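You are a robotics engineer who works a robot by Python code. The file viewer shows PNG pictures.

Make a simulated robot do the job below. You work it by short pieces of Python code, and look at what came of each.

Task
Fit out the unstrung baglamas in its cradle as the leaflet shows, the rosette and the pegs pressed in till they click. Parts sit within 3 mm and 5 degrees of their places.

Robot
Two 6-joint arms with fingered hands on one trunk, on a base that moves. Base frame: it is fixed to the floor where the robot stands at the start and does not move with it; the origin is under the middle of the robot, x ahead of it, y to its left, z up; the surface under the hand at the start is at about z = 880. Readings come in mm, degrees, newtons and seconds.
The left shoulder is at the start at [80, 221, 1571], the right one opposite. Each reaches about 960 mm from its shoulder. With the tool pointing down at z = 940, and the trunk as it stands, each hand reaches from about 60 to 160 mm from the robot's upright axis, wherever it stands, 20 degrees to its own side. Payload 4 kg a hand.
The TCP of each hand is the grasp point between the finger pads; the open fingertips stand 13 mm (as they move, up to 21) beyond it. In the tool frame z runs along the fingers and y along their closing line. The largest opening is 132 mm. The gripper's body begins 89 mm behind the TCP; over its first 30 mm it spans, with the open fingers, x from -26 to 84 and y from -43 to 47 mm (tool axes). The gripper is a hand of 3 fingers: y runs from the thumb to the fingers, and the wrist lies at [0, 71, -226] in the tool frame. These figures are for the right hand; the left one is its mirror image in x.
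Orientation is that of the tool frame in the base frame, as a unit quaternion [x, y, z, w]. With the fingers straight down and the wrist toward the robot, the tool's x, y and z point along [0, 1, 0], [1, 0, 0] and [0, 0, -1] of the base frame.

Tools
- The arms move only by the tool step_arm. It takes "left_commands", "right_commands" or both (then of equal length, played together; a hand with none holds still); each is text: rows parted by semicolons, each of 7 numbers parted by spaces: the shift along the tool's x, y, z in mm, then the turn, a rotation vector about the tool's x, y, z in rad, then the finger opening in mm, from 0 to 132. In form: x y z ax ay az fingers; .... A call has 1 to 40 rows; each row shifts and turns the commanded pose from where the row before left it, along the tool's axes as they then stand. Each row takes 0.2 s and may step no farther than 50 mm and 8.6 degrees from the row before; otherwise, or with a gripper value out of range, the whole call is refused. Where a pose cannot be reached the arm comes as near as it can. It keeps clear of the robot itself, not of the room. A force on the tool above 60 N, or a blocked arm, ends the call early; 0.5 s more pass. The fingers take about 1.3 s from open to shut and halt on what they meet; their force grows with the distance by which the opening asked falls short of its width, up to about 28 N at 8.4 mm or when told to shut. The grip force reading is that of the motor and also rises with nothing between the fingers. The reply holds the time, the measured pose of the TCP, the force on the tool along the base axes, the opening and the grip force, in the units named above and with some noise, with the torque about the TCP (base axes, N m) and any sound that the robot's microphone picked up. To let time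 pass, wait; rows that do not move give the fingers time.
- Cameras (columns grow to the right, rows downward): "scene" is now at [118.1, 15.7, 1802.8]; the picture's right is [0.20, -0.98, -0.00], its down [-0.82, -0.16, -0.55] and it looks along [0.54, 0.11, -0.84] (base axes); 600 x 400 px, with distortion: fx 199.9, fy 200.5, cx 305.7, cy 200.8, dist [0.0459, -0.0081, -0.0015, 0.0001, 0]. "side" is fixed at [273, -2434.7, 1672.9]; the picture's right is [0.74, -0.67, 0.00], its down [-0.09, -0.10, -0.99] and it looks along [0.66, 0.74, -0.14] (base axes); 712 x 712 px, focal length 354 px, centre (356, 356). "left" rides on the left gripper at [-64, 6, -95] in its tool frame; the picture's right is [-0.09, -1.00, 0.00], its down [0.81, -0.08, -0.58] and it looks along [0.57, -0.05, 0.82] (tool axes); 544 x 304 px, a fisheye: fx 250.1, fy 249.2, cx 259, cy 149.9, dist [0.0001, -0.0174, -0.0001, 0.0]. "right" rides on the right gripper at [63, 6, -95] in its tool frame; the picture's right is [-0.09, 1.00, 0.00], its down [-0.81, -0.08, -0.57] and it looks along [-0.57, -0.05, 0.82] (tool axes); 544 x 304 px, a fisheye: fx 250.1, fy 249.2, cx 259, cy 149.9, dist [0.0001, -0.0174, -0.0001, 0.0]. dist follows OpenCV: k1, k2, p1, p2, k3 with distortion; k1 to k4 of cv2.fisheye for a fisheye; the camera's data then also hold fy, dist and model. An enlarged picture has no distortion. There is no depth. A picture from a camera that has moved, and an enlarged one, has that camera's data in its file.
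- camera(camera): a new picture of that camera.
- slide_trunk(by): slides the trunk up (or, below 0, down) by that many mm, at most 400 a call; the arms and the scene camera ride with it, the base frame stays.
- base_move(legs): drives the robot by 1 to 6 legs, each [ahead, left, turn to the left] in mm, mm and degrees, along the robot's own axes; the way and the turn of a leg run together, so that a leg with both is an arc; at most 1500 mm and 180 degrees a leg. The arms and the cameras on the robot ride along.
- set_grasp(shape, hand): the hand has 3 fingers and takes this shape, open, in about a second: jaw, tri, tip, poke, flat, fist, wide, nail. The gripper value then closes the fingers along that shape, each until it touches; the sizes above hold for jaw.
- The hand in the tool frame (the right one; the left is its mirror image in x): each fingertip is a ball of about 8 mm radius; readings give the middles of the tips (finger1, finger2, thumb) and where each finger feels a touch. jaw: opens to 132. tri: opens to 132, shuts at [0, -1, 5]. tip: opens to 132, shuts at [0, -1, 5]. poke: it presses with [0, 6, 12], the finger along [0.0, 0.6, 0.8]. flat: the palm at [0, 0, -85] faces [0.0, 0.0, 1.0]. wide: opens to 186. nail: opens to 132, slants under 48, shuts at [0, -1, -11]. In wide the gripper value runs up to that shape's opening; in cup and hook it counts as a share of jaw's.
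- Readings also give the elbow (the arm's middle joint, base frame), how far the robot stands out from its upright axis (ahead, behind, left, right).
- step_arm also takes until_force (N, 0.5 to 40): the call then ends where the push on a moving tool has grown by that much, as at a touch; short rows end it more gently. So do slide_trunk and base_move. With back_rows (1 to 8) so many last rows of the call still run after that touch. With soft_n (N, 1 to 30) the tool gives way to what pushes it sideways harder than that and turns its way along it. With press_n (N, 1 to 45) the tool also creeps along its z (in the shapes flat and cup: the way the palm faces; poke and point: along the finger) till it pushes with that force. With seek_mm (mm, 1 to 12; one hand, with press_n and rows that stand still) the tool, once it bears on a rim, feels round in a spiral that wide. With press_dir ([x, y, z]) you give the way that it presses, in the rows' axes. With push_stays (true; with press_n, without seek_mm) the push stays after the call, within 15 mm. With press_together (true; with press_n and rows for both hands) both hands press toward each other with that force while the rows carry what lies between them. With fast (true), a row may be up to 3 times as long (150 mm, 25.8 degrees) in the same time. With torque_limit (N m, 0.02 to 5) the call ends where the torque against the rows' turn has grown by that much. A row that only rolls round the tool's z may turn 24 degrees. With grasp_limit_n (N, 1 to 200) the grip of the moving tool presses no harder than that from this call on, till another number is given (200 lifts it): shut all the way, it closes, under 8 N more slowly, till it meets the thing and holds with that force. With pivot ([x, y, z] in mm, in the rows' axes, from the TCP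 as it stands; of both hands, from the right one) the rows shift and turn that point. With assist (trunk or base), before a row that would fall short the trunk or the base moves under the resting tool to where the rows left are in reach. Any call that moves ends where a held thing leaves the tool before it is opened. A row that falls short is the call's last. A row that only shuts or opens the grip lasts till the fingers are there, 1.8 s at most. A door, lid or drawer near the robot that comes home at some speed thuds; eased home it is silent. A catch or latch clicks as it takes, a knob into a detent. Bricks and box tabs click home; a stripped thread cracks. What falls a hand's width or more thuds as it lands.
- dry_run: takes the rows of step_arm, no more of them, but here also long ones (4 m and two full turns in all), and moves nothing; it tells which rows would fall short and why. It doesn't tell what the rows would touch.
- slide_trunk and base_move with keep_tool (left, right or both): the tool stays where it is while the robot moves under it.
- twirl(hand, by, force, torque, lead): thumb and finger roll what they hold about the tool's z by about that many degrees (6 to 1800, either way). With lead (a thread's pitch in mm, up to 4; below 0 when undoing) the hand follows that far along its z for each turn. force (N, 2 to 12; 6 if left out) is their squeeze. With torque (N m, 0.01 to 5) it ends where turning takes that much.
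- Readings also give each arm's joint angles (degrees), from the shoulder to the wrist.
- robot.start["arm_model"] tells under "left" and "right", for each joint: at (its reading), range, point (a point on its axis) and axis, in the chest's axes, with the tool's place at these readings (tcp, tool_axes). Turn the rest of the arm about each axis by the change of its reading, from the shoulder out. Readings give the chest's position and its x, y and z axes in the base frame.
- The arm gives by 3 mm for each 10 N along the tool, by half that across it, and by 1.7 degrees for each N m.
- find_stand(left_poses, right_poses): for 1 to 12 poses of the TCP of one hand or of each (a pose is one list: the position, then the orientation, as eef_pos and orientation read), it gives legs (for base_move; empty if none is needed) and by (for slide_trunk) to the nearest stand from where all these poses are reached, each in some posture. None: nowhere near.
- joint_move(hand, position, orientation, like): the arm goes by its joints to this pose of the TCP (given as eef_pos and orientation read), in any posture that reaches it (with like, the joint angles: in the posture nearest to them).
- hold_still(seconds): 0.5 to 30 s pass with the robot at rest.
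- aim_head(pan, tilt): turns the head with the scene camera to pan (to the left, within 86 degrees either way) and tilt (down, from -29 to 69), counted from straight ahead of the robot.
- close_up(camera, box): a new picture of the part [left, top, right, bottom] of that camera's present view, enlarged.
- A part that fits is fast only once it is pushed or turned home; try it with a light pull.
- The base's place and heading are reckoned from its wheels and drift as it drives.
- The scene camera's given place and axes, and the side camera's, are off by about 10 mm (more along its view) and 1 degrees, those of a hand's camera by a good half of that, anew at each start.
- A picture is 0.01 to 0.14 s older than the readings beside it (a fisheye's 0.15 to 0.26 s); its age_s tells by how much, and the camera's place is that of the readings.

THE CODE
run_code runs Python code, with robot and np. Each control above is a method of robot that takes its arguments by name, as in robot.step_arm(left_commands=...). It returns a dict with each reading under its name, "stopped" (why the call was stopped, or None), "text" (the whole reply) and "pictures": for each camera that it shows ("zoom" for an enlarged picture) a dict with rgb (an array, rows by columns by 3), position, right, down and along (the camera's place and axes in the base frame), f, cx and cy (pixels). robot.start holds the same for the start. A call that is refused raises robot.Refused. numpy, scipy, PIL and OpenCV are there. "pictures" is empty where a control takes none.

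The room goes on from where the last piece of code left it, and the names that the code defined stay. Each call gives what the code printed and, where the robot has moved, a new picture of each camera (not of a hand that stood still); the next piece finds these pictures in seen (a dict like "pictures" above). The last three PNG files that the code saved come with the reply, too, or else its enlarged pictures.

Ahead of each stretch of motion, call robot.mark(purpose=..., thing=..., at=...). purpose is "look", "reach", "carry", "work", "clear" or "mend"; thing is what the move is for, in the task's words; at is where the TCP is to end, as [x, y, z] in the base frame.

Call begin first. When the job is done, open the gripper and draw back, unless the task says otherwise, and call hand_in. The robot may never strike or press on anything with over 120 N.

Request:
begin()

```text
The code runs in /workdir/runs/start0.
time_s: 0.0
left_eef_pos: [729.6, 220.3, 1041.1]
left_orientation: [0.685, 0.685, 0.175, 0.175]
left_ft_force: [0.2, -0.1, 0.0]
left_ft_torque: [-0.03, -0.01, -0.02]
left_gripper_width: 132.1
left_grip_force: 0.1
left_shape: jaw
left_fingertips: [[-12.6, 74.2, 5.4], [11.7, 73.9, 5.0], [-0.3, -75.6, 3.5]]
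left_joint angles: [0.0, 36.6, 0.0, 56.7, 0.0, -104.6, 0.0]
left_elbow: [334.8, 218.1, 1292.7]
right_eef_pos: [617.1, -328.3, 985.2]
right_orientation: [0.707, 0.707, -0.001, -0.001]
right_ft_force: [0.2, 0.2, 0.6]
right_ft_torque: [0.02, -0.03, -0.01]
right_gripper_width: 132.0
right_grip_force: 0.1
right_shape: jaw
right_fingertips: [[12.5, 74.8, 4.6], [-12.3, 73.9, 5.2], [-0.4, -75.0, 4.1]]
right_joint angles: [10.0, 44.3, 0.0, 32.5, -7.1, -116.0, -10.9]
right_elbow: [362.9, -270.5, 1330.5]
trunk travel left (down, up): [-824.0, 16.0]
robot x, y, heading: [-0.2, -0.2, -0.1]
stands out: [807.0, 290.0, 292.0, 374.0]
chest position: [6.6, -0.2, 1570.5]
chest axes: [[1.0, 0.0, -0.0037], [0.0, 1.0, 0.0003], [0.0037, -0.0003, 1.0]]
head pan, tilt: [11.3, 56.5]
at 0 s; pictures: scene, right, left, side
```

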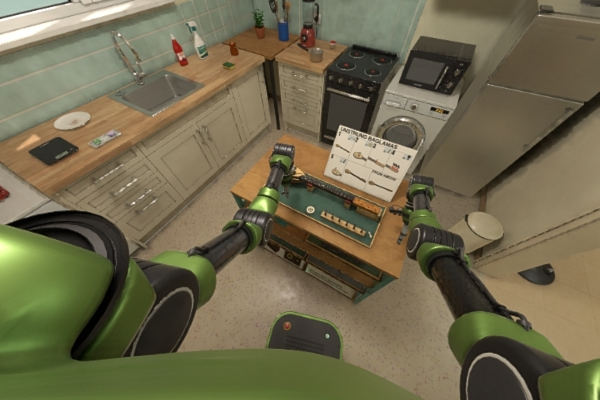

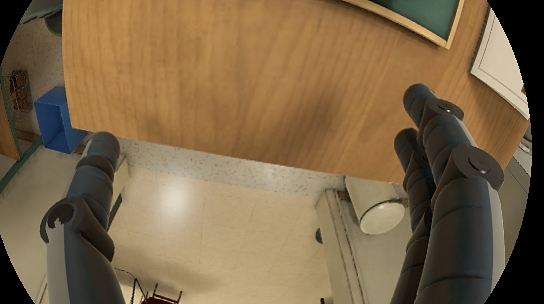

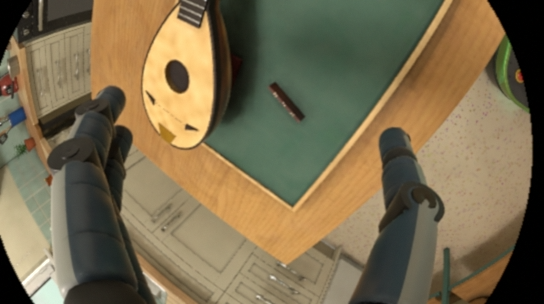

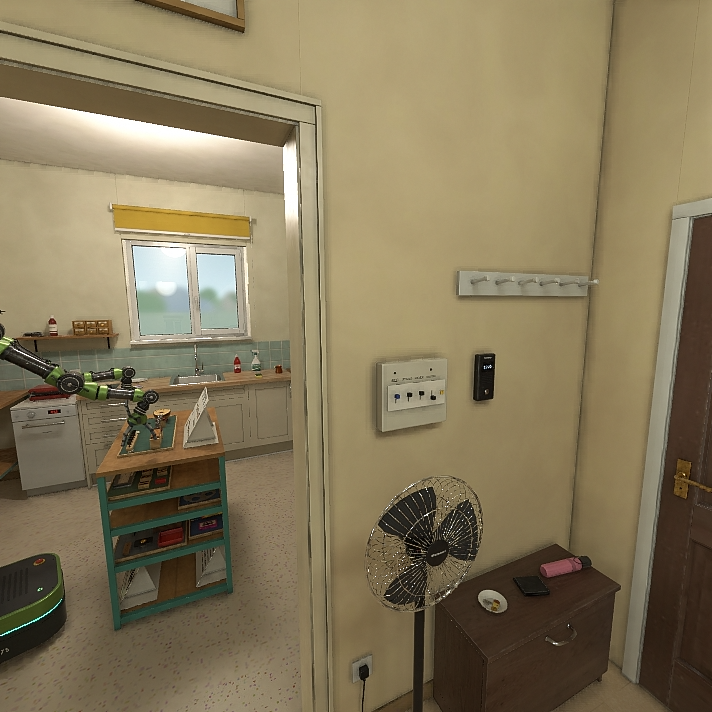

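```python
from PIL import Image
import os
print(os.getcwd())
r=robot.close_up(camera="scene", box=[320,120,420,205])
Image.fromarray(r["pictures"]["zoom"]["rgb"]).save("leaf.png")
print({k:v for k,v in r["pictures"]["zoom"].items() if k!='rgb'}, r["pictures"]["zoom"]["rgb"].shape)
r=robot.close_up(camera="scene", box=[270,160,400,255])
Image.fromarray(r["pictures"]["zoom"]["rgb"]).save("work.png")
print(r["text"])
print(robot.start["arm_model"])
```

```text
/workdir/runs/start0
{'position': array([ 118.1,   15.7, 1802.8]), 'right': array([ 0.1952, -0.9808, -0.001 ]), 'down': array([-0.8196, -0.1626, -0.5494]), 'along': array([ 0.5386,  0.1081, -0.8356]), 'f': 941.3, 'cx': 1.2, 'cy': 375.7, 'age_s': 0.098} (396, 600, 3)
4.19 times; it has an f, cx and cy of its own
{'left': {'at': [0.0, 36.62, 0.0, 56.75, 0.0, -104.58, 0.02], 'range': [[-107.0, 107.0], [-66.0, 124.0], [0.0, 0.0], [2.0, 147.0], [-164.0, 164.0], [-115.0, 115.0], [-172.0, 172.0]], 'point': [[73.8, 221.3, 104.0], [74.2, 221.3, 0.4], [141.6, 221.3, -89.7], [329.4, 221.2, -277.0], [441.0, 221.2, -308.1], [673.1, 221.2, -293.5], [659.7, 221.2, -362.3]], 'axis': [[-0.0037, 0.0003, 1.0], [0.0, -1.0, 0.0003], [0.0, 0.0, 0.0], [0.0, -1.0, 0.0003], [-0.998, -0.0001, -0.0625], [0.0, -1.0, 0.0003], [0.1908, 0.0003, 0.9816]], 'slides': [False, False, False, False, False, False, False], 'tcp': [720.6, 221.2, -525.1], 'tool_axes': [[-0.0004, 1.0, -0.0003], [0.8746, 0.0004, 0.4848], [0.4848, -0.0001, -0.8746]]}, 'right': {'at': [10.04, 44.28, 0.0, 32.5, -7.14, -116.04, -10.89], 'range': [[-107.0, 107.0], [-66.0, 124.0], [0.0, 0.0], [2.0, 147.0], [-164.0, 164.0], [-115.0, 115.0], [-172.0, 172.0]], 'point': [[73.8, -220.3, 104.1], [74.2, -220.4, 0.5], [151.8, -234.1, -79.8], [359.6, -270.8, -240.4], [456.2, -287.9, -302.0],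 [679.3, -327.4, -354.4], [634.7, -327.4, -408.3]], 'axis': [[0.0037, -0.0003, -1.0], [-0.1743, -0.9847, -0.0004], [0.0, 0.0, 0.0], [-0.1743, -0.9847, -0.0004], [0.9594, -0.1698, -0.2251], [-0.1454, -0.982, 0.1208], [-0.6382, -0.0002, -0.7699]], 'slides': [False, False, False, False, False, False, False], 'tcp': [610.0, -327.4, -580.4], 'tool_axes': [[0.0, 1.0, -0.0003], [1.0, 0.0, 0.006], [0.006, -0.0003, -1.0]]}}
at 0 s; pictures: leaf.png, work.png
```

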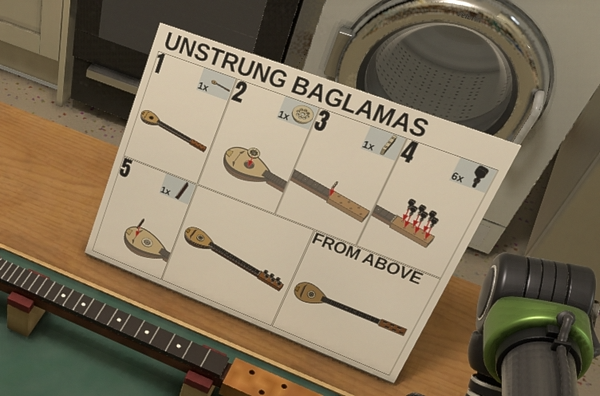

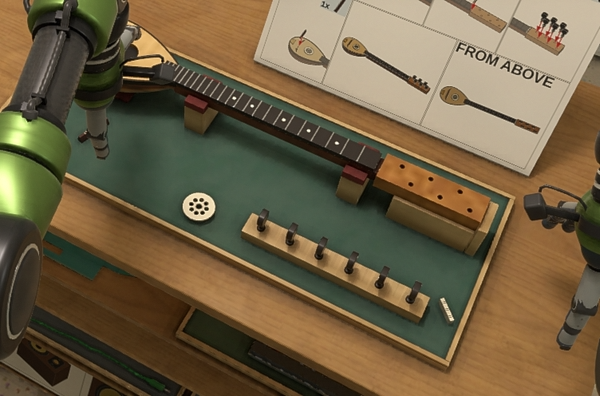

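```python
def zoom(cam, box, name):
    r=robot.close_up(camera=cam, box=box)
    p=r["pictures"]["zoom"]
    Image.fromarray(p["rgb"]).save(name)
    print(name, r["text"], {k:v for k,v in p.items() if k!='rgb'}, p["rgb"].shape)
    return p
z1=zoom("scene",[335,128,385,165],"a.png")
z2=zoom("scene",[365,138,415,175],"b.png")
z3=zoom("scene",[325,150,405,200],"c.png")
```

```text
a.png 10.80 times; it has an f, cx and cy of its own {'position': array([ 118.1,   15.7, 1802.8]), 'right': array([ 0.1952, -0.9808, -0.001 ]), 'down': array([-0.8196, -0.1626, -0.5494]), 'along': array([ 0.5386,  0.1081, -0.8356]), 'f': 2158.3, 'cx': -281.0, 'cy': 777.0, 'age_s': 0.098} (396, 600, 3)
b.png 10.80 times; it has an f, cx and cy of its own {'position': array([ 118.1,   15.7, 1802.8]), 'right': array([ 0.1952, -0.9808, -0.001 ]), 'down': array([-0.8196, -0.1626, -0.5494]), 'along': array([ 0.5386,  0.1081, -0.8356]), 'f': 2158.3, 'cx': -599.0, 'cy': 668.8, 'age_s': 0.098} (396, 600, 3)
c.png 7.59 times; it has an f, cx and cy of its own {'position': array([ 118.1,   15.7, 1802.8]), 'right': array([ 0.1952, -0.9808, -0.001 ]), 'down': array([-0.8196, -0.1626, -0.5494]), 'along': array([ 0.5386,  0.1081, -0.8356]), 'f': 1517.8, 'cx': -145.8, 'cy': 391.9, 'age_s': 0.098} (396, 600, 3)
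at 0 s; pictures: a.png, b.png, c.png
```

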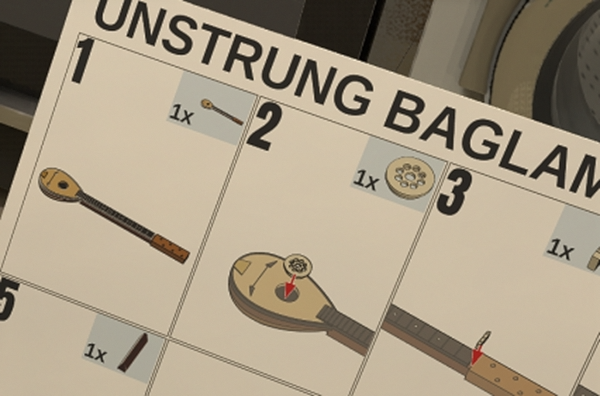

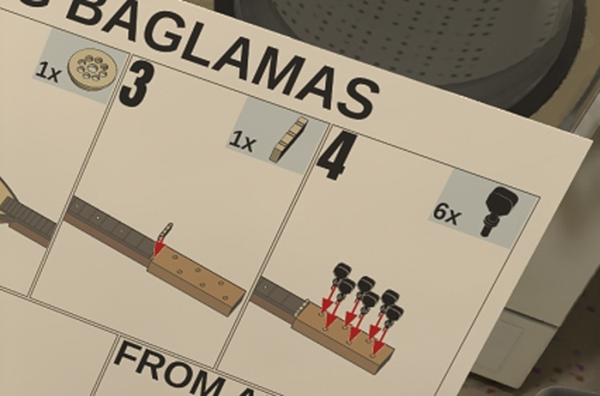

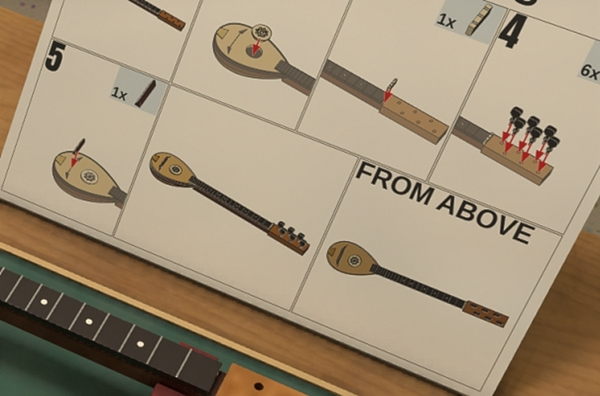

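```python
z1=zoom("scene",[364,175,396,196],"a.png")
z2=zoom("scene",[340,165,372,186],"b.png")
z3=zoom("scene",[322,160,354,181],"c.png")
```

```text
a.png 16.30 times; it has an f, cx and cy of its own {'position': array([ 118.1,   15.7, 1802.8]), 'right': array([ 0.1952, -0.9808, -0.001 ]), 'down': array([-0.8196, -0.1626, -0.5494]), 'along': array([ 0.5386,  0.1081, -0.8356]), 'f': 3258.4, 'cx': -902.0, 'cy': 444.2, 'age_s': 0.098} (396, 600, 3)
b.png 16.30 times; it has an f, cx and cy of its own {'position': array([ 118.1,   15.7, 1802.8]), 'right': array([ 0.1952, -0.9808, -0.001 ]), 'down': array([-0.8196, -0.1626, -0.5494]), 'along': array([ 0.5386,  0.1081, -0.8356]), 'f': 3258.4, 'cx': -515.8, 'cy': 606.9, 'age_s': 0.098} (396, 600, 3)
c.png 16.30 times; it has an f, cx and cy of its own {'position': array([ 118.1,   15.7, 1802.8]), 'right': array([ 0.1952, -0.9808, -0.001 ]), 'down': array([-0.8196, -0.1626, -0.5494]), 'along': array([ 0.5386,  0.1081, -0.8356]), 'f': 3258.4, 'cx': -224.8, 'cy': 688.6, 'age_s': 0.098} (396, 600, 3)
at 0 s; pictures: a.png, b.png, c.png
```

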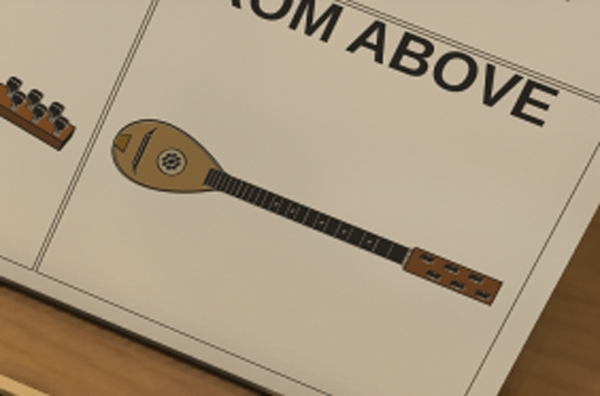

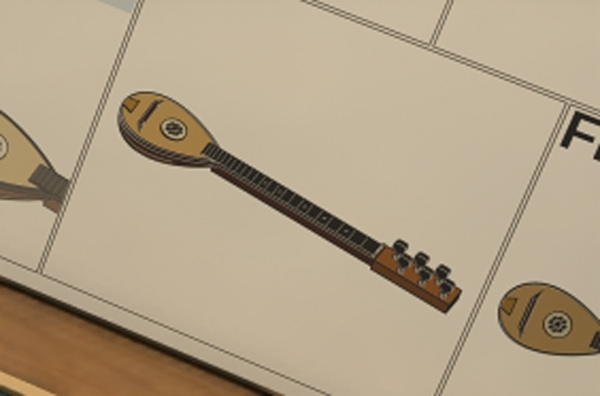

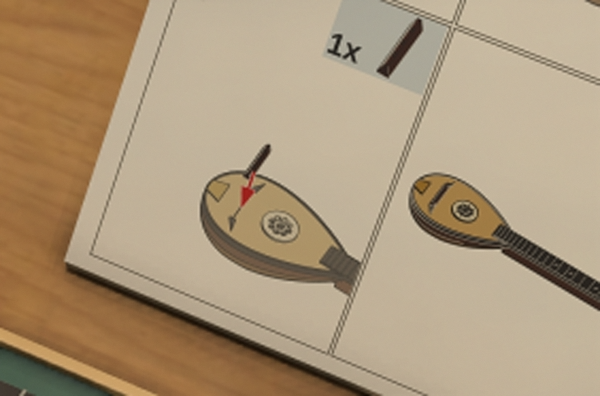

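```python
zp=zoom("scene",[315,200,385,245],"a.png")
zh=zoom("scene",[345,188,393,220],"b.png")
zl=zoom("left",[120,0,340,160],"c.png")
```

```text
a.png 8.65 times; it has an f, cx and cy of its own {'position': array([ 118.1,   15.7, 1802.8]), 'right': array([ 0.1952, -0.9808, -0.001 ]), 'down': array([-0.8196, -0.1626, -0.5494]), 'along': array([ 0.5386,  0.1081, -0.8356]), 'f': 1728.4, 'cx': -80.7, 'cy': 10.8, 'age_s': 0.098} (396, 600, 3)
b.png 12.45 times; it has an f, cx and cy of its own {'position': array([ 118.1,   15.7, 1802.8]), 'right': array([ 0.1952, -0.9808, -0.001 ]), 'down': array([-0.8196, -0.1626, -0.5494]), 'along': array([ 0.5386,  0.1081, -0.8356]), 'f': 2487.9, 'cx': -482.8, 'cy': 157.8, 'age_s': 0.098} (396, 600, 3)
c.png 1.94 times; it has an f, cx and cy of its own {'position': array([ 689. ,  155.7, 1127.7]), 'right': array([-0.8744, -0.0918, -0.4766]), 'down': array([-0.3411,  0.8148,  0.4688]), 'along': array([ 0.3453,  0.5724, -0.7437]), 'f': 484.4, 'cx': 356.1, 'cy': 453.6, 'age_s': 0.168} (544, 544, 3)
at 0 s; pictures: a.png, b.png, c.png
```

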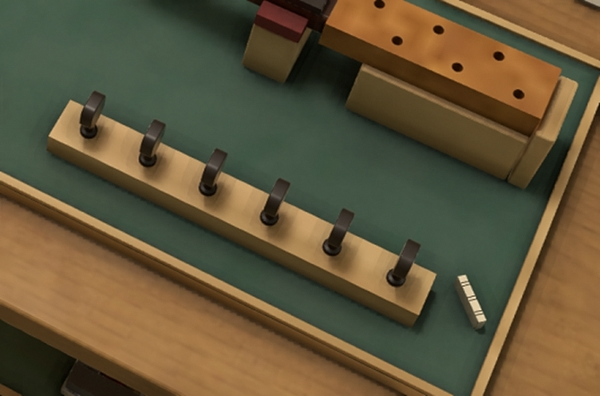

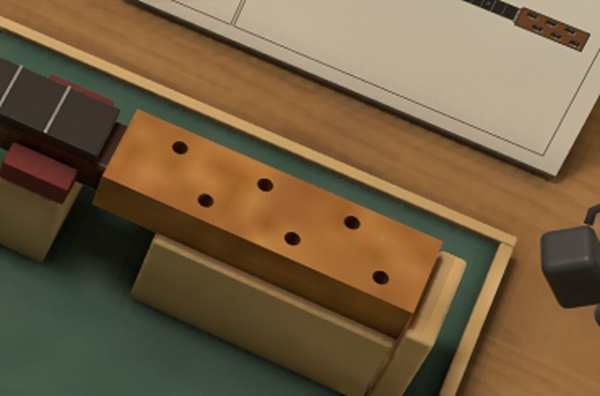

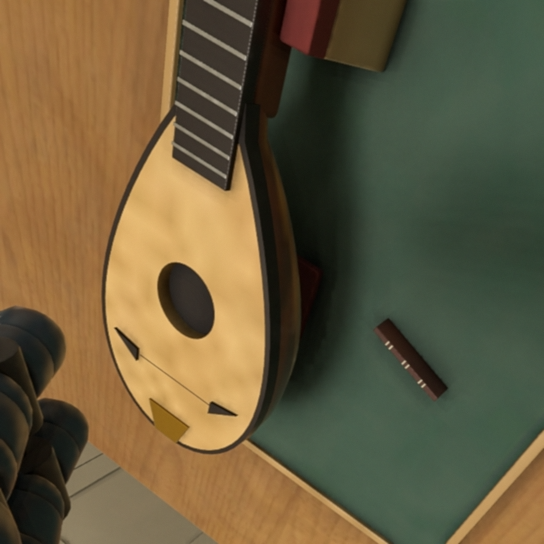

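```python
zs=zoom("side",[110,385,200,475],"a.png")
zr=zoom("scene",[295,195,335,222],"b.png")
zb=zoom("left",[250,65,330,135],"c.png")
```

```text
a.png 7.91 times; it has an f, cx and cy of its own {'position': array([  273. , -2434.7,  1672.9]), 'right': array([ 0.743 , -0.6693,  0.    ]), 'down': array([-0.0914, -0.1015, -0.9906]), 'along': array([ 0.663 ,  0.736 , -0.1366]), 'f': 2799.0, 'cx': 1946.1, 'cy': -229.4, 'age_s': 0.125} (712, 712, 3)
b.png 14.69 times; it has an f, cx and cy of its own {'position': array([ 118.1,   15.7, 1802.8]), 'right': array([ 0.1952, -0.9808, -0.001 ]), 'down': array([-0.8196, -0.1626, -0.5494]), 'along': array([ 0.5386,  0.1081, -0.8356]), 'f': 2936.3, 'cx': 163.5, 'cy': 85.0, 'age_s': 0.098} (396, 600, 3)
c.png 6.36 times; it has an f, cx and cy of its own {'position': array([ 689. ,  155.7, 1127.7]), 'right': array([-0.8744, -0.0918, -0.4766]), 'down': array([-0.3411,  0.8148,  0.4688]), 'along': array([ 0.3453,  0.5724, -0.7437]), 'f': 1590.4, 'cx': 59.5, 'cy': 609.9, 'age_s': 0.168} (544, 544, 3)
at 0 s; pictures: a.png, b.png, c.png
```

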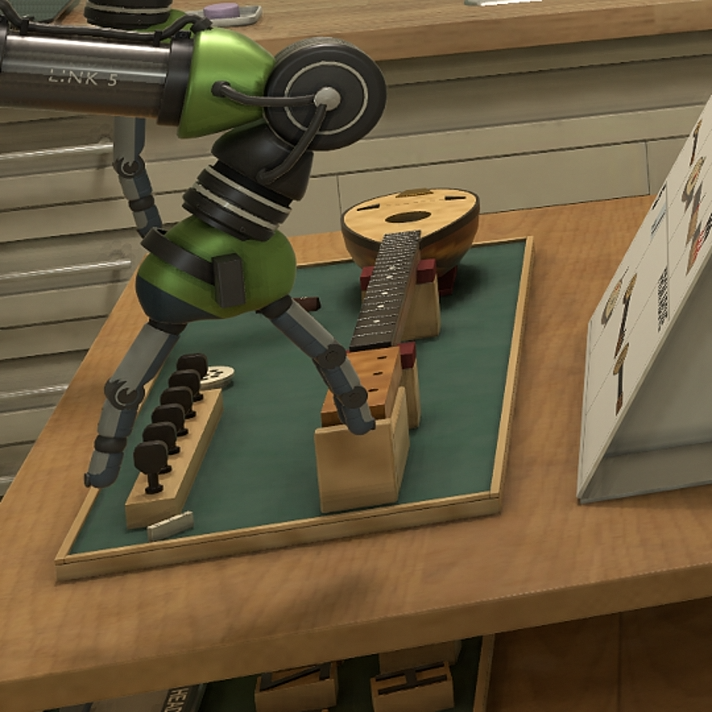

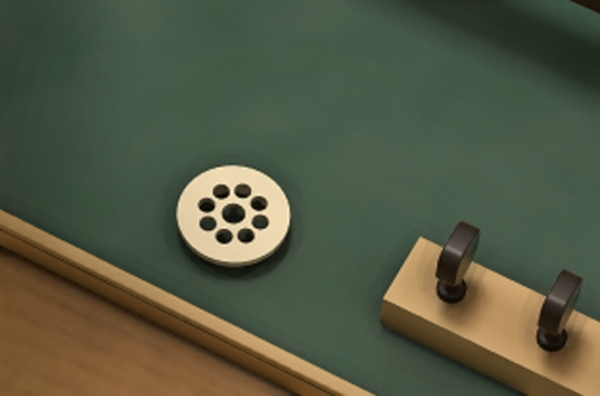

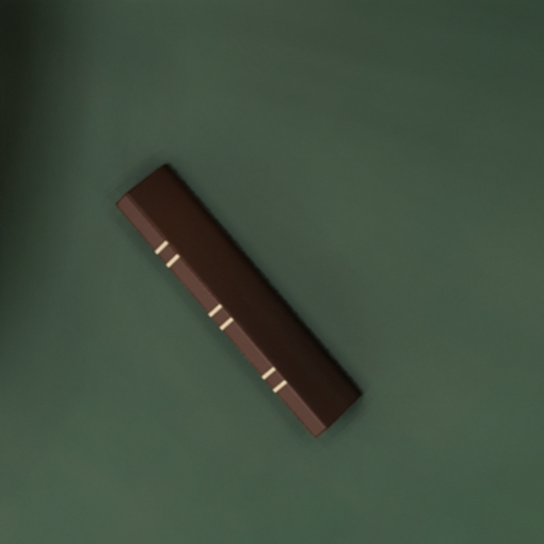

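```python
import cv2, json, pickle
from scipy.spatial.transform import Rotation as Rot
from scipy.optimize import least_squares
np.set_printoptions(precision=2, suppress=True, linewidth=160)
def ray(p,u,v):
    d=np.array(p['right'])*(u-p['cx'])/p['f']+np.array(p['down'])*(v-p['cy'])/p['f']+np.array(p['along'])
    return np.array(p['position'],float), d/np.linalg.norm(d)
def onz(p,u,v,z):
    o,d=ray(p,u,v); return o+d*(z-o[2])/d[2]
def proj(p,X):
    X=np.asarray(X,float)-p['position']
    z=X@p['along']
    return np.stack([p['cx']+p['f']*(X@p['right'])/z, p['cy']+p['f']*(X@p['down'])/z],-1)
def tri(rays):
    A=np.zeros((3,3));b=np.zeros(3)
    for o,d in rays:
        M=np.eye(3)-np.outer(d,d);A+=M;b+=M@o
    X=np.linalg.solve(A,b)
    return X,[float(np.linalg.norm(np.cross(X-o,d))) for o,d in rays]
print('rosette',onz(zr,233,213,892), onz(zr,177,213,892), onz(zr,290,213,892))
for uv in [(93,100),(153,128),(216,157),(280,187),(345,217),(411,247)]: print('peg top',onz(zp,*uv,940))
for uv in [(89,131),(148,158),(208,188),(270,216),(333,246),(396,277)]: print('peg base',onz(zp,*uv,905))
print('nut',onz(zp,462,277,895),onz(zp,482,321,895))
for uv in [(180,147),(265,184),(352,222),(205,200),(292,238),(381,277)]: print('hole',onz(zh,*uv,945))
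print('bridge',onz(zb,120,200,897),onz(zb,321,433,897))
print('soundhole',onz(zl,186,300,950),'marks',onz(zl,137,353,950),onz(zl,210,407,950))
# side camera checks
print(tri([ray(zs,408,217),ray(zl,186,300)]))
print(tri([ray(zs,150,444),ray(zp,411,247)]))
print(tri([ray(zs,153,490),ray(zp,396,277)]))
print(tri([ray(zs,192,356),ray(zp,93,100)]))
print(tri([ray(zs,214,373),ray(zr,233,213)]))
print(tri([ray(zs,56,560),ray(zp,480,400)]))
print(robot.start.keys())
print({k:(v if k!='rgb' else None) for k,v in robot.start['pictures']['left'].items()})
```

```text
rosette [655.84  98.13 892.  ] [651.9  117.96 892.  ] [659.84  77.96 892.  ]
peg top [633.27  16.84 940.  ]
peg top [621.57 -19.43 940.  ]
peg top [609.8  -56.69 940.  ]
peg top [597.75 -93.78 940.  ]
peg top [ 586.07 -130.62  940.  ]
peg top [ 574.74 -167.23  940.  ]
peg base [632.56  16.21 905.  ]
peg base [621.29 -20.44 905.  ]
peg base [608.39 -57.16 905.  ]
peg base [597.28 -94.12 905.  ]
peg base [ 585.23 -130.99  905.  ]
peg base [ 572.81 -167.13  905.  ]
nut [ 585.21 -206.09  895.  ] [ 560.14 -217.82  895.  ]
hole [ 729.6  -141.24  945.  ]
hole [ 718.01 -176.32  945.  ]
hole [ 706.32 -211.53  945.  ]
hole [ 705.39 -152.58  945.  ]
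hole [ 693.87 -187.88  945.  ]
hole [ 682.27 -223.28  945.  ]
bridge [793.54 249.51 897.  ] [752.19 278.85 897.  ]
soundhole [875.41 240.57 950.  ] marks [919.59 282.04 950.  ] [865.82 299.42 950.  ]
(array([866.06, 237.51, 952.55]), [4.604891217408985, 4.604891217409064])
(array([ 591.68, -170.95,  925.27]), [8.091546994485538, 8.091546994485443])
(array([ 590.09, -170.59,  890.91]), [9.052186109836923, 9.052186109836896])
(array([651.36,  17.03, 925.56]), [8.13338320190194, 8.133383201901898])
(array([675.46,  99.84, 881.27]), [11.447444155351025, 11.447444155350638])
(array([ 526.6 , -222.65,  877.03]), [5.37812086517907, 5.3781208651790315])
dict_keys(['stopped', 'text', 'time_s', 'left_eef_pos', 'left_orientation', 'left_ft_force', 'left_ft_torque', 'left_gripper_width', 'left_grip_force', 'left_shape', 'left_fingertips', 'left_joint angles', 'left_elbow', 'right_eef_pos', 'right_orientation', 'right_ft_force', 'right_ft_torque', 'right_gripper_width', 'right_grip_force', 'right_shape', 'right_fingertips', 'right_joint angles', 'right_elbow', 'trunk travel left (down, up)', 'robot x, y, heading', 'stands out', 'chest position', 'chest axes', 'head pan, tilt', 'pictures', 'arm_model'])
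{'position': array([ 689. ,  155.7, 1127.7]), 'right': array([-0.87, -0.09, -0.48]), 'down': array([-0.34,  0.81,  0.47]), 'along': array([ 0.35,  0.57, -0.74]), 'f': 250.1, 'cx': 259.0, 'cy': 149.9, 'fy': 249.2, 'dist': array([ 0.  , -0.02, -0.  ,  0.  ]), 'model': 'fisheye', 'age_s': 0.168, 'rgb': None}
at 0 s; pictures: none, as the robot has not moved
```

```python
zs2=zoom("side",[122,425,152,455],"a.png")
zs3=zoom("side",[146,405,176,445],"b.png")
zi=zoom("scene",[366,136,392,153],"c.png")
```

```text
a.png 16.00 times; it has an f, cx and cy of its own {'position': array([  273. , -2434.7,  1672.9]), 'right': array([ 0.74, -0.67,  0.  ]), 'down': array([-0.09, -0.1 , -0.99]), 'along': array([ 0.66,  0.74, -0.14]), 'f': 5660.9, 'cx': 3860.0, 'cy': -988.0, 'age_s': 0.125} (712, 712, 3)
b.png 16.00 times; it has an f, cx and cy of its own {'position': array([  273. , -2434.7,  1672.9]), 'right': array([ 0.74, -0.67,  0.  ]), 'down': array([-0.09, -0.1 , -0.99]), 'along': array([ 0.66,  0.74, -0.14]), 'f': 5660.9, 'cx': 3476.0, 'cy': -748.0, 'age_s': 0.125} (712, 712, 3)
c.png 16.30 times; it has an f, cx and cy of its own {'position': array([ 118.1,   15.7, 1802.8]), 'right': array([ 0.2 , -0.98, -0.  ]), 'down': array([-0.82, -0.16, -0.55]), 'along': array([ 0.54,  0.11, -0.84]), 'f': 3258.4, 'cx': -882.2, 'cy': 1102.2, 'age_s': 0.098} (396, 600, 3)
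at 0 s; pictures: a.png, b.png, c.png
```

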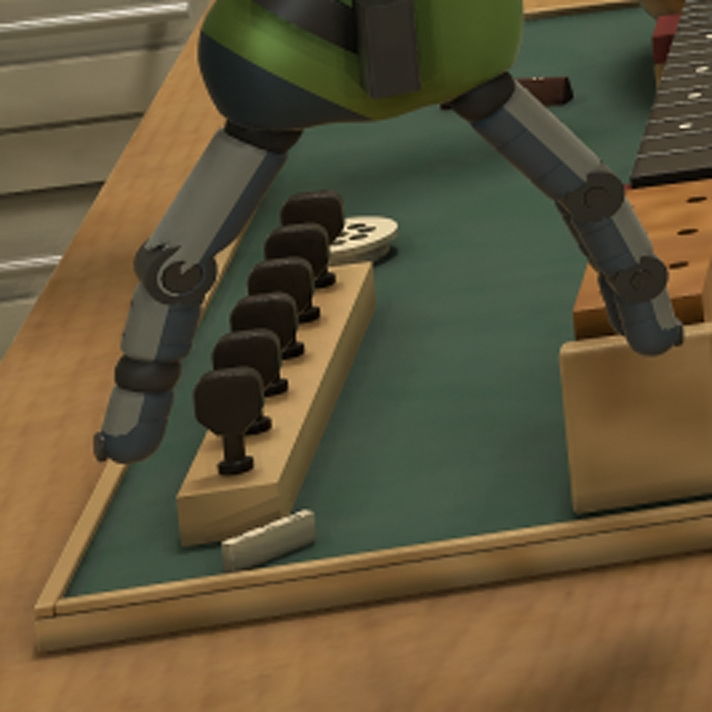

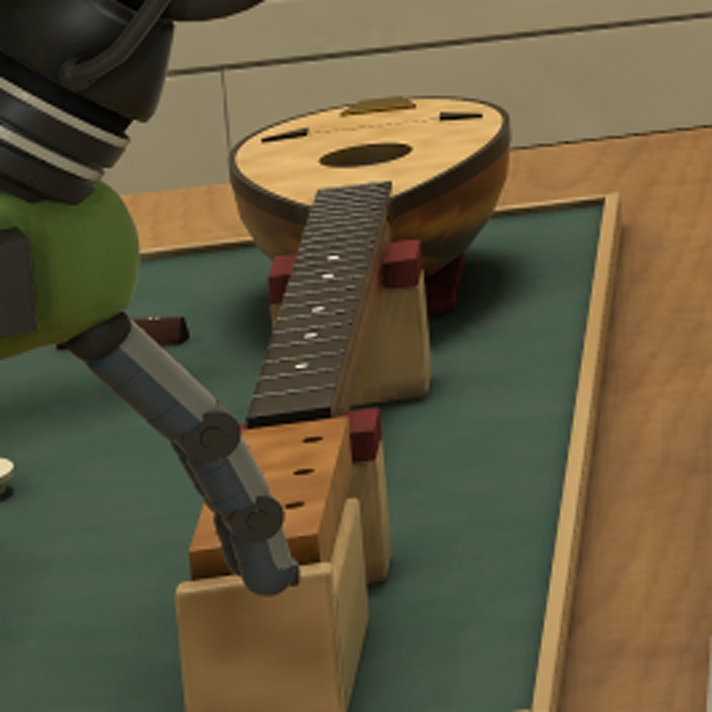

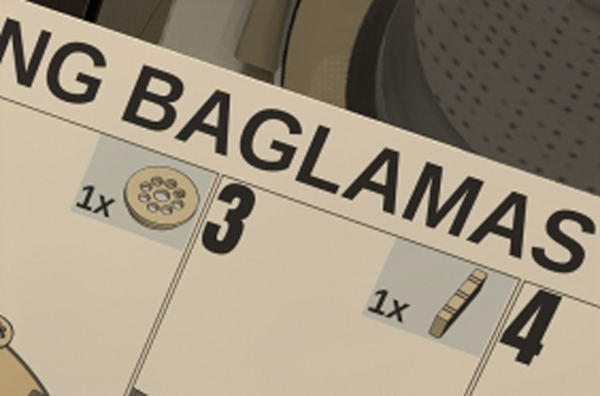

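```python
zn=zoom("scene",[346,195,366,208],"a.png")
zn2=zoom("scene",[356,222,380,241],"b.png")
zi=zoom("scene",[385,150,413,173],"c.png")
```

```text
a.png 16.30 times; it has an f, cx and cy of its own {'position': array([ 118.1,   15.7, 1802.8]), 'right': array([ 0.2 , -0.98, -0.  ]), 'down': array([-0.82, -0.16, -0.55]), 'along': array([ 0.54,  0.11, -0.84]), 'f': 3258.4, 'cx': -517.1, 'cy': 186.3, 'age_s': 0.098} (396, 600, 3)
b.png 16.30 times; it has an f, cx and cy of its own {'position': array([ 118.1,   15.7, 1802.8]), 'right': array([ 0.2 , -0.98, -0.  ]), 'down': array([-0.82, -0.16, -0.55]), 'along': array([ 0.54,  0.11, -0.84]), 'f': 3258.4, 'cx': -710.5, 'cy': -299.5, 'age_s': 0.098} (396, 600, 3)
c.png 16.30 times; it has an f, cx and cy of its own {'position': array([ 118.1,   15.7, 1802.8]), 'right': array([ 0.2 , -0.98, -0.  ]), 'down': array([-0.82, -0.16, -0.55]), 'along': array([ 0.54,  0.11, -0.84]), 'f': 3258.4, 'cx': -1202.0, 'cy': 827.8, 'age_s': 0.098} (396, 600, 3)
at 0 s; pictures: a.png, b.png, c.png
```

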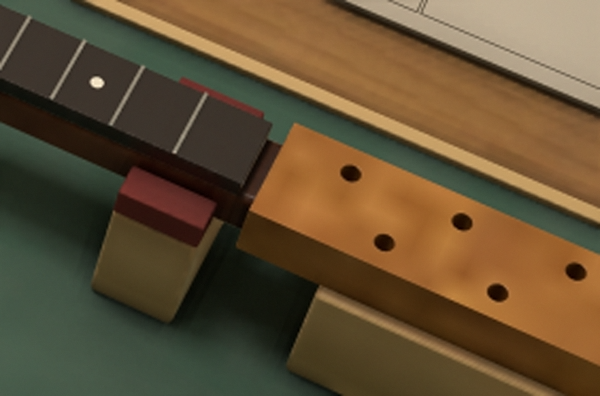

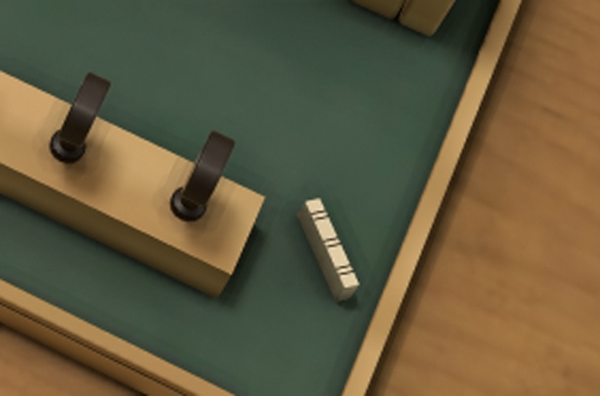

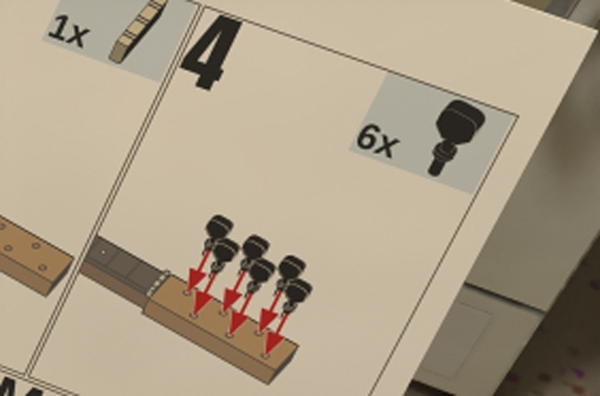

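```python
S=robot.start
AM=S['arm_model']
def fk_chest(side,q,full=False):
    m=AM[side]; R=np.eye(3); t=np.zeros(3); pts=[]
    for i in range(7):
        p=np.array(m['point'][i]); pts.append(R@p+t)
        if i==2: continue
        a=np.array(m['axis'][i]); a=a/np.linalg.norm(a)
        Ri=Rot.from_rotvec(a*np.radians(q[i]-m['at'][i])).as_matrix()
        t=t+R@(p-Ri@p); R=R@Ri
    T=np.array(m['tool_axes']).T
    if full: return R@np.array(m['tcp'])+t, R@T, np.array(pts)
    return R@np.array(m['tcp'])+t, R@T
def chest(base=(0,0,0),dz=0):
    Rb=Rot.from_euler('z',base[2],degrees=True).as_matrix()
    C=np.array(S['chest axes']).T
    return np.array([base[0],base[1],0])+Rb@(np.array(S['chest position'])+[0,0,dz]), Rb@C
def Rdown(yaw,tilt_x=0,tilt_y=0):
    # yaw = heading of tool y (thumb->fingers) in the base frame, degrees
    R0=np.array([[0,1,0],[1,0,0],[0,0,-1]],float).T
    return Rot.from_euler('z',yaw,degrees=True).as_matrix()@R0@Rot.from_euler('xy',[tilt_x,tilt_y],degrees=True).as_matrix()
IDX=[0,1,3,4,5,6]
def ik(side,P,R,base=(0,0,0),dz=0,q0=None,slack=0):
    c,C=chest(base,dz); m=AM[side]
    Pc=C.T@(np.array(P)-c); Rc=C.T@R
    lo=np.array([m['range'][i][0] for i in IDX])-slack;hi=np.array([m['range'][i][1] for i in IDX])+slack
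    def f(x):
        q=np.zeros(7);q[IDX]=x
        p,r=fk_chest(side,q)
        return np.r_[p-Pc,200*Rot.from_matrix(r@Rc.T).as_rotvec()]
    x0=np.array(m['at'] if q0 is None else q0,float)[IDX]
    x0=np.clip(x0,lo+0.1,hi-0.1)
    s=least_squares(f,x0,bounds=(lo,hi),max_nfev=60)
    q=np.zeros(7);q[IDX]=s.x
    return q,np.linalg.norm(s.fun)
print(fk_chest('right',AM['right']['at']))
zt=robot.close_up(camera="scene", box=[220,120,430,300])["pictures"]["zoom"]
Image.fromarray(zt['rgb']).save('a.png')
for side,P in [('right',(590,-170,935)),('right',(700,-180,985)),('left',(655,98,890)),('left',(870,238,960))]:
    print(side,P)
    for sgn in (1,-1):
        q=None
        for yaw in range(0,181,20):
            q,e=ik(side,P,Rdown(sgn*yaw),q0=q)
            print('  ',sgn*yaw,q.round(0),round(e,1))
```

```text
(array([ 610. , -327.4, -580.4]), array([[ 0.  ,  1.  ,  0.01],
       [ 1.  ,  0.  , -0.  ],
       [-0.  ,  0.01, -1.  ]]))
right (590, -170, 935)
   0 [  -5.   40.    0.   30.    3. -111.    5.] 0.0
   20 [  -7.   40.    0.   32.   -9. -110.  -13.] 0.0
   40 [ -10.   36.    0.   38.  -20. -109.  -31.] 0.0
   60 [ -12.   32.    0.   45.  -30. -104.  -49.] 0.0
   80 [-13.  27.   0.  54. -37. -97. -66.] 0.0
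   100 [-14.  22.   0.  61. -40. -87. -83.] 0.0
   120 [ -13.   17.    0.   68.  -39.  -76. -100.] 0.0
   140 [ -12.   14.    0.   74.  -34.  -64. -119.] 0.0
   160 [ -10.   11.    0.   77.  -23.  -54. -143.] 0.0
   180 [  -7.   10.    0.   79.   -6.  -49. -171.] 0.0
   0 [  -5.   40.    0.   30.    3. -111.    5.] 0.0
   -20 [  -3.   38.    0.   35.   15. -110.   23.] 0.0
   -40 [  -1.   34.    0.   42.   26. -107.   41.] 0.0
   -60 [   1.   29.    0.   50.   34. -101.   59.] 0.0
   -80 [  2.  24.   0.  58.  39. -92.  76.] 0.0
   -100 [  2.  19.   0.  65.  40. -81.  93.] 0.0
   -120 [  1.  15.   0.  71.  37. -69. 111.] 0.0
   -140 [ -1.  12.   0.  76.  29. -58. 132.] 0.0
   -160 [ -3.  10.   0.  78.  14. -50. 158.] 0.0
   -180 [ -2.   9.   0.  79.   9. -47. 172.] 32.1
right (700, -180, 985)
   0 [  -3.   56.    0.   12.    2. -100.    3.] 38.4
   20 [ -5.  56.   0.  12. -10. -99. -13.] 37.0
   40 [ -7.  56.   0.  12. -21. -96. -30.] 31.4
   60 [ -9.  55.   0.  12. -30. -90. -45.] 22.0
   80 [-10.  55.   0.  12. -37. -82. -60.] 9.7
   100 [-10.  59.   0.   2. -44. -69. -70.] 2.7
   120 [-10.  58.   0.   2. -46. -59. -86.] 17.6
   140 [  -9.   58.    0.    2.  -44.  -47. -104.] 31.4
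   160 [  -7.   58.    0.    2.  -33.  -36. -130.] 41.8
   180 [  -4.   58.    0.    2.   -6.  -29. -171.] 46.7
   0 [  -3.   56.    0.   12.    2. -100.    3.] 38.4
   -20 [ -1.  56.   0.  12.  14. -98.  20.] 35.4
   -40 [  0.  56.   0.  12.  24. -94.  35.] 28.3
   -60 [  2.  55.   0.  12.  33. -87.  51.] 17.7
   -80 [  3.  54.   0.  12.  40. -79.  65.] 4.4
   -100 [  3.  59.   0.   2.  45. -65.  76.] 8.4
   -120 [  2.  58.   0.   2.  46. -54.  92.] 23.1
   -140 [  1.  58.   0.   2.  41. -43. 113.] 35.9
   -160 [ -1.  58.   0.   2.  25. -33. 144.] 44.5
   -180 [ -2.  58.   0.   2.   9. -29. 172.] 50.8
left (655, 98, 890)
   0 [-11.  48.   0.  12.   7. -89.   9.] 52.9
   20 [ -9.  48.   0.  12.  18. -86.  23.] 48.5
   40 [ -7.  47.   0.  12.  28. -81.  37.] 40.6
   60 [ -6.  47.   0.  12.  37. -74.  51.] 29.8
   80 [ -5.  46.   0.  12.  44. -66.  64.] 16.9
   100 [ -6.  45.   0.  12.  48. -56.  78.] 3.1
   120 [ -6.  49.   0.   2.  54. -40.  87.] 8.0
   140 [ -8.  49.   0.   2.  50. -28. 108.] 18.6
   160 [-11.  49.   0.   2.  22. -16. 151.] 24.4
   180 [ -9.  48.   0.   2.  15. -13. 172.] 41.5
   0 [-11.  48.   0.  12.   7. -89.   9.] 52.9
   -20 [-13.  48.   0.  12.  -5. -89.  -6.] 53.3
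   -40 [-15.  48.   0.  12. -16. -87. -20.] 49.8
   -60 [-16.  47.   0.  12. -26. -82. -34.] 42.5
   -80 [-18.  47.   0.  12. -35. -76. -48.] 32.2
   -100 [-19.  46.   0.  12. -43. -68. -61.] 19.6
   -120 [-19.  45.   0.  12. -48. -58. -75.] 5.9
   -140 [-18.  49.   0.   2. -54. -43. -84.] 5.4
   -160 [ -16.   49.    0.    2.  -52.  -30. -103.] 16.7
   -180 [ -14.   49.    0.    2.  -32.  -18. -139.] 23.7
left (870, 238, 960)
   0 [  1.  57.   0.  12.  -1. -80.  -1.] 151.0
   20 [  2.  57.   0.  12.  11. -79.  14.] 149.2
   40 [  4.  57.   0.  12.  23. -75.  29.] 143.5
   60 [  4.  56.   0.  12.  33. -69.  42.] 134.4
   80 [  5.  56.   0.  12.  41. -61.  56.] 123.0
   100 [  5.  55.   0.  12.  47. -52.  69.] 110.3
   120 [  5.  54.   0.  12.  51. -42.  83.] 97.9
   140 [  4.  54.   0.  12.  50. -31. 100.] 87.2
   160 [  3.  54.   0.  12.  39. -20. 126.] 79.8
   180 [  2.  53.   0.  12.   7. -14. 172.] 77.0
   0 [  1.  57.   0.  12.  -1. -80.  -1.] 151.0
   -20 [ -0.  57.   0.  12. -13. -78. -16.] 148.7
   -40 [ -1.  57.   0.  12. -24. -74. -30.] 142.5
   -60 [ -2.  56.   0.  12. -34. -68. -44.] 133.1
   -80 [ -3.  55.   0.  12. -42. -60. -57.] 121.4
   -100 [ -3.  55.   0.  12. -48. -51. -70.] 108.7
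   -120 [ -2.  54.   0.  12. -51. -40. -85.] 96.4
   -140 [  -1.   54.    0.   12.  -49.  -29. -102.] 86.0
   -160 [  -0.   53.    0.   12.  -36.  -19. -130.] 79.1
   -180 [   1.   54.    0.   12.   -8.  -14. -172.] 77.4
at 0 s; pictures: a.png
```

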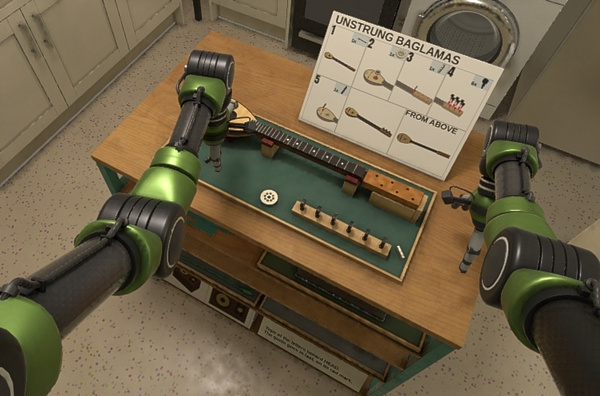

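```python
A=onz(zt,92,156,880);B=onz(zt,463,346,880);print(A,B,np.degrees(np.arctan2(*(A-B)[1::-1])))
print('leaflet foot',onz(zt,298,118,880),onz(zt,444,183,880))
def und_scene(u,v,p):
    K=np.array([[p['f'],0,p['cx']],[0,p['fy'],p['cy']],[0,0,1]])
    if p.get('model')=='fisheye':
        x=cv2.fisheye.undistortPoints(np.array([[[u,v]]],float),K,np.array(p['dist'],float))[0,0]
    else:
        x=cv2.undistortPoints(np.array([[[u,v]]],float),K,np.array(p['dist'],float))[0,0]
    d=np.array(p['right'])*x[0]+np.array(p['down'])*x[1]+np.array(p['along'])
    return np.array(p['position'],float),d/np.linalg.norm(d)
o,d=und_scene(305,312,S['pictures']['scene'])
for z in (150,250,350): print('base front',z,o+d*(z-o[2])/d[2])
U=np.array([0.314,0.949,0]);V=np.array([0.949,-0.314,0])
print('edge v',A@V,B@V,'u',A@U,B@U)
for n,P in dict(ros=(656,98,0),hole=(866,238,0),br=(773,264,0),brp=(893,290,0),nut=(572,-212,0),peg1=(633,17,0),peg6=(575,-167,0),h1=(730,-141,0),h6=(682,-223,0)).items(): print(n,np.dot(P,U).round(),np.dot(P,V).round())
def ikb(side,P,R,base,dz):
    best=None
    yaw=np.degrees(np.arctan2(R[1,1],R[0,1]))-base[2]; yaw=(yaw+180)%360-180
    s=1 if side=='right' else -1
    q0=[0,35,0,60,-s*35*np.sin(np.radians(yaw)),-80,-s*0.9*yaw]
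    return ik(side,P,R,base,dz,q0=q0)
poses=[('left',(656,98,890),-18),('left',(656,98,890),-60),('left',(656,98,890),-108),('left',(866,238,960),-18),('left',(866,238,960),-60),('left',(866,238,960),-108),('left',(773,264,890),-125),('left',(893,290,960),-108),
('right',(572,-212,890),115),('right',(725,-125,955),72),('right',(633,17,935),72),('right',(575,-167,935),72),('right',(730,-141,980),-18),('right',(682,-223,1030),-18),('right',(682,-223,1030),162)]
for base,dz in [((0,0,0),-250),((110,90,-18.3),-100),((110,90,-18.3),-200),((60,90,-18.3),-200)]:
    print(base,dz,np.dot(base[:2],U[:2]),np.dot(base[:2],V[:2]))
    for s,P,y in poses:
        q,e=ikb(s,P,Rdown(y),base,dz); print('   ',s,P,y,q.round(0),round(e,1))
```

```text
[694.59 566.73 880.  ] [ 399.05 -341.91  880.  ] 71.98243461278675
leaflet foot [923.97  67.19 880.  ] [ 785.9  -316.24  880.  ]
base front 150 [246.2  48.1 150. ]
base front 250 [238.45  46.14 250.  ]
base front 350 [230.7   44.18 350.  ]
edge v 481.2147226232803 486.0573118830527 u 755.9260290030885 -199.16831987278027
ros 299.0 592.0
hole 498.0 747.0
br 493.0 651.0
brp 556.0 756.0
nut -22.0 609.0
peg1 215.0 595.0
peg6 22.0 598.0
h1 95.0 737.0
h6 3.0 717.0
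(0, 0, 0) -250 0.0 0.0
    left (656, 98, 890) -18 [ -13.   71.    0.    2.   -4. -115.   -6.] 22.4
    left (656, 98, 890) -60 [ -17.   66.    0.   13.  -29. -115.  -47.] 33.0
    left (656, 98, 890) -108 [ -19.   36.    0.   74.  -42. -105. -102.] 0.0
    left (866, 238, 960) -18 [  -0.   75.    0.   12.  -12. -105.  -19.] 92.1
    left (866, 238, 960) -60 [ -3.  74.   0.  12. -33. -93. -56.] 72.7
    left (866, 238, 960) -108 [ -4.  73.   0.  12. -40. -70. -95.] 37.1
    left (773, 264, 890) -125 [  -1.   49.    0.   49.  -33.  -76. -122.] 0.0
    left (893, 290, 960) -108 [  0.  73.   0.  12. -40. -64. -97.] 54.3
    right (572, -212, 890) 115 [  -9.   18.    0.  102.  -39. -103. -121.] 0.0
    right (725, -125, 955) 72 [ -14.   62.    0.   34.  -37. -115.  -69.] 6.5
    right (633, 17, 935) 72 [ -28.   75.    0.    2.  -28. -113.  -47.] 31.6
    right (575, -167, 935) 72 [ -13.   21.    0.  100.  -47. -115.  -90.] 73.1
    right (730, -141, 980) -18 [  -5.   80.    0.    2.   16. -115.   26.] 13.5
    right (682, -223, 1030) -18 [   1.   81.    0.    2.   13. -115.   24.] 81.1
    right (682, -223, 1030) 162 [  -2.   38.    0.   96.  -13.  -95. -166.] 0.0
(110, 90, -18.3) -100 119.94999999999999 76.13
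    left (656, 98, 890) -18 [  -5.   12.    0.   80.    4. -115.    7.] 73.5
    left (656, 98, 890) -60 [  -9.   13.    0.   81.  -24. -115.  -42.] 48.9
    left (656, 98, 890) -108 [ -15.   11.    0.   87.  -40. -105.  -83.] 0.0
    left (866, 238, 960) -18 [  13.   61.    0.   12.   -9. -110.  -13.] 10.4
    left (866, 238, 960) -60 [  10.   52.    0.   30.  -32. -107.  -54.] 0.0
    left (866, 238, 960) -108 [   8.   36.    0.   59.  -40.  -89. -100.] 0.0
    left (773, 264, 890) -125 [  10.   16.    0.   80.  -36.  -78. -115.] 0.0
    left (893, 290, 960) -108 [  13.   41.    0.   51.  -39.  -83. -101.] 0.0
    right (572, -212, 890) 115 [ -18.    7.    0.   92.  -36.  -81. -115.] 0.0
    right (725, -125, 955) 72 [ -26.   46.    0.   41.  -37. -104.  -68.] 0.0
    right (633, 17, 935) 72 [ -41.   34.    0.   58.  -33. -115.  -58.] 10.5
    right (575, -167, 935) 72 [ -24.   16.    0.   87.  -41. -115.  -80.] 0.0
    right (730, -141, 980) -18 [ -17.   63.    0.   12.   11. -112.   17.] 5.7
    right (682, -223, 1030) -18 [  -9.   70.    0.    2.    6. -115.   10.] 31.9
    right (682, -223, 1030) 162 [ -8.  21.   0.  95.   5. -75. 172.] 58.1
(110, 90, -18.3) -200 119.94999999999999 76.13
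    left (656, 98, 890) -18 [  -5.    2.    0.  105.    5. -115.    9.] 125.5
    left (656, 98, 890) -60 [  -9.    5.    0.  103.  -28. -115.  -51.] 98.5
    left (656, 98, 890) -108 [ -14.   12.    0.  101.  -44. -115.  -95.] 8.0
    left (866, 238, 960) -18 [  13.   74.    0.    2.   -9. -115.  -14.] 12.3
    left (866, 238, 960) -60 [  10.   62.    0.   25.  -34. -115.  -60.] 25.6
    left (866, 238, 960) -108 [   8.   39.    0.   72.  -40. -101. -109.] 0.0
    left (773, 264, 890) -125 [  10.   18.    0.   94.  -35.  -91. -124.] 0.0
    left (893, 290, 960) -108 [  13.   42.    0.   66.  -39.  -95. -111.] 0.0
    right (572, -212, 890) 115 [ -18.    9.    0.  105.  -36.  -94. -125.] 0.0
    right (725, -125, 955) 72 [ -26.   46.    0.   57.  -40. -115.  -79.] 9.4
    right (633, 17, 935) 72 [ -41.   30.    0.   78.  -39. -115.  -72.] 64.6
    right (575, -167, 935) 72 [ -23.   14.    0.  103.  -45. -115.  -92.] 42.6
    right (730, -141, 980) -18 [ -17.   75.    0.    2.   12. -115.   19.] 20.3
    right (682, -223, 1030) -18 [  -9.   28.    0.   88.   13. -115.   20.] 167.4
    right (682, -223, 1030) 162 [-10.  29.   0. 102.  -0. -90. 172.] 60.4
(60, 90, -18.3) -200 104.25 28.679999999999996
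    left (656, 98, 890) -18 [  -3.   12.    0.   93.    3. -115.    5.] 121.1
    left (656, 98, 890) -60 [  -7.   16.    0.   91.  -30. -115.  -53.] 88.1
    left (656, 98, 890) -108 [ -11.   19.    0.   92.  -43. -113.  -95.] 0.0
    left (866, 238, 960) -18 [  14.   71.    0.   10.  -10. -115.  -15.] 20.5
    left (866, 238, 960) -60 [  10.   69.    0.   12.  -32. -106.  -54.] 3.3
    left (866, 238, 960) -108 [   9.   48.    0.   54.  -40.  -94. -105.] 0.0
    left (773, 264, 890) -125 [  11.   25.    0.   83.  -35.  -87. -122.] 0.0
    left (893, 290, 960) -108 [  14.   53.    0.   45.  -39.  -87. -105.] 0.0
    right (572, -212, 890) 115 [ -18.   17.    0.   95.  -36.  -92. -123.] 0.0
    right (725, -125, 955) 72 [ -26.   60.    0.   31.  -37. -107.  -71.] 0.0
    right (633, 17, 935) 72 [ -39.   58.    0.   28.  -34. -115.  -59.] 34.2
    right (575, -167, 935) 72 [ -23.   24.    0.   90.  -44. -115.  -90.] 32.0
    right (730, -141, 980) -18 [ -17.   74.    0.    7.   12. -115.   18.] 18.2
    right (682, -223, 1030) -18 [ -10.   78.    0.    2.    7. -115.   13.] 45.4
    right (682, -223, 1030) 162 [-10.  35.   0.  91.   1. -85. 172.] 62.5
at 0 s; pictures: none, as the robot has not moved
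```

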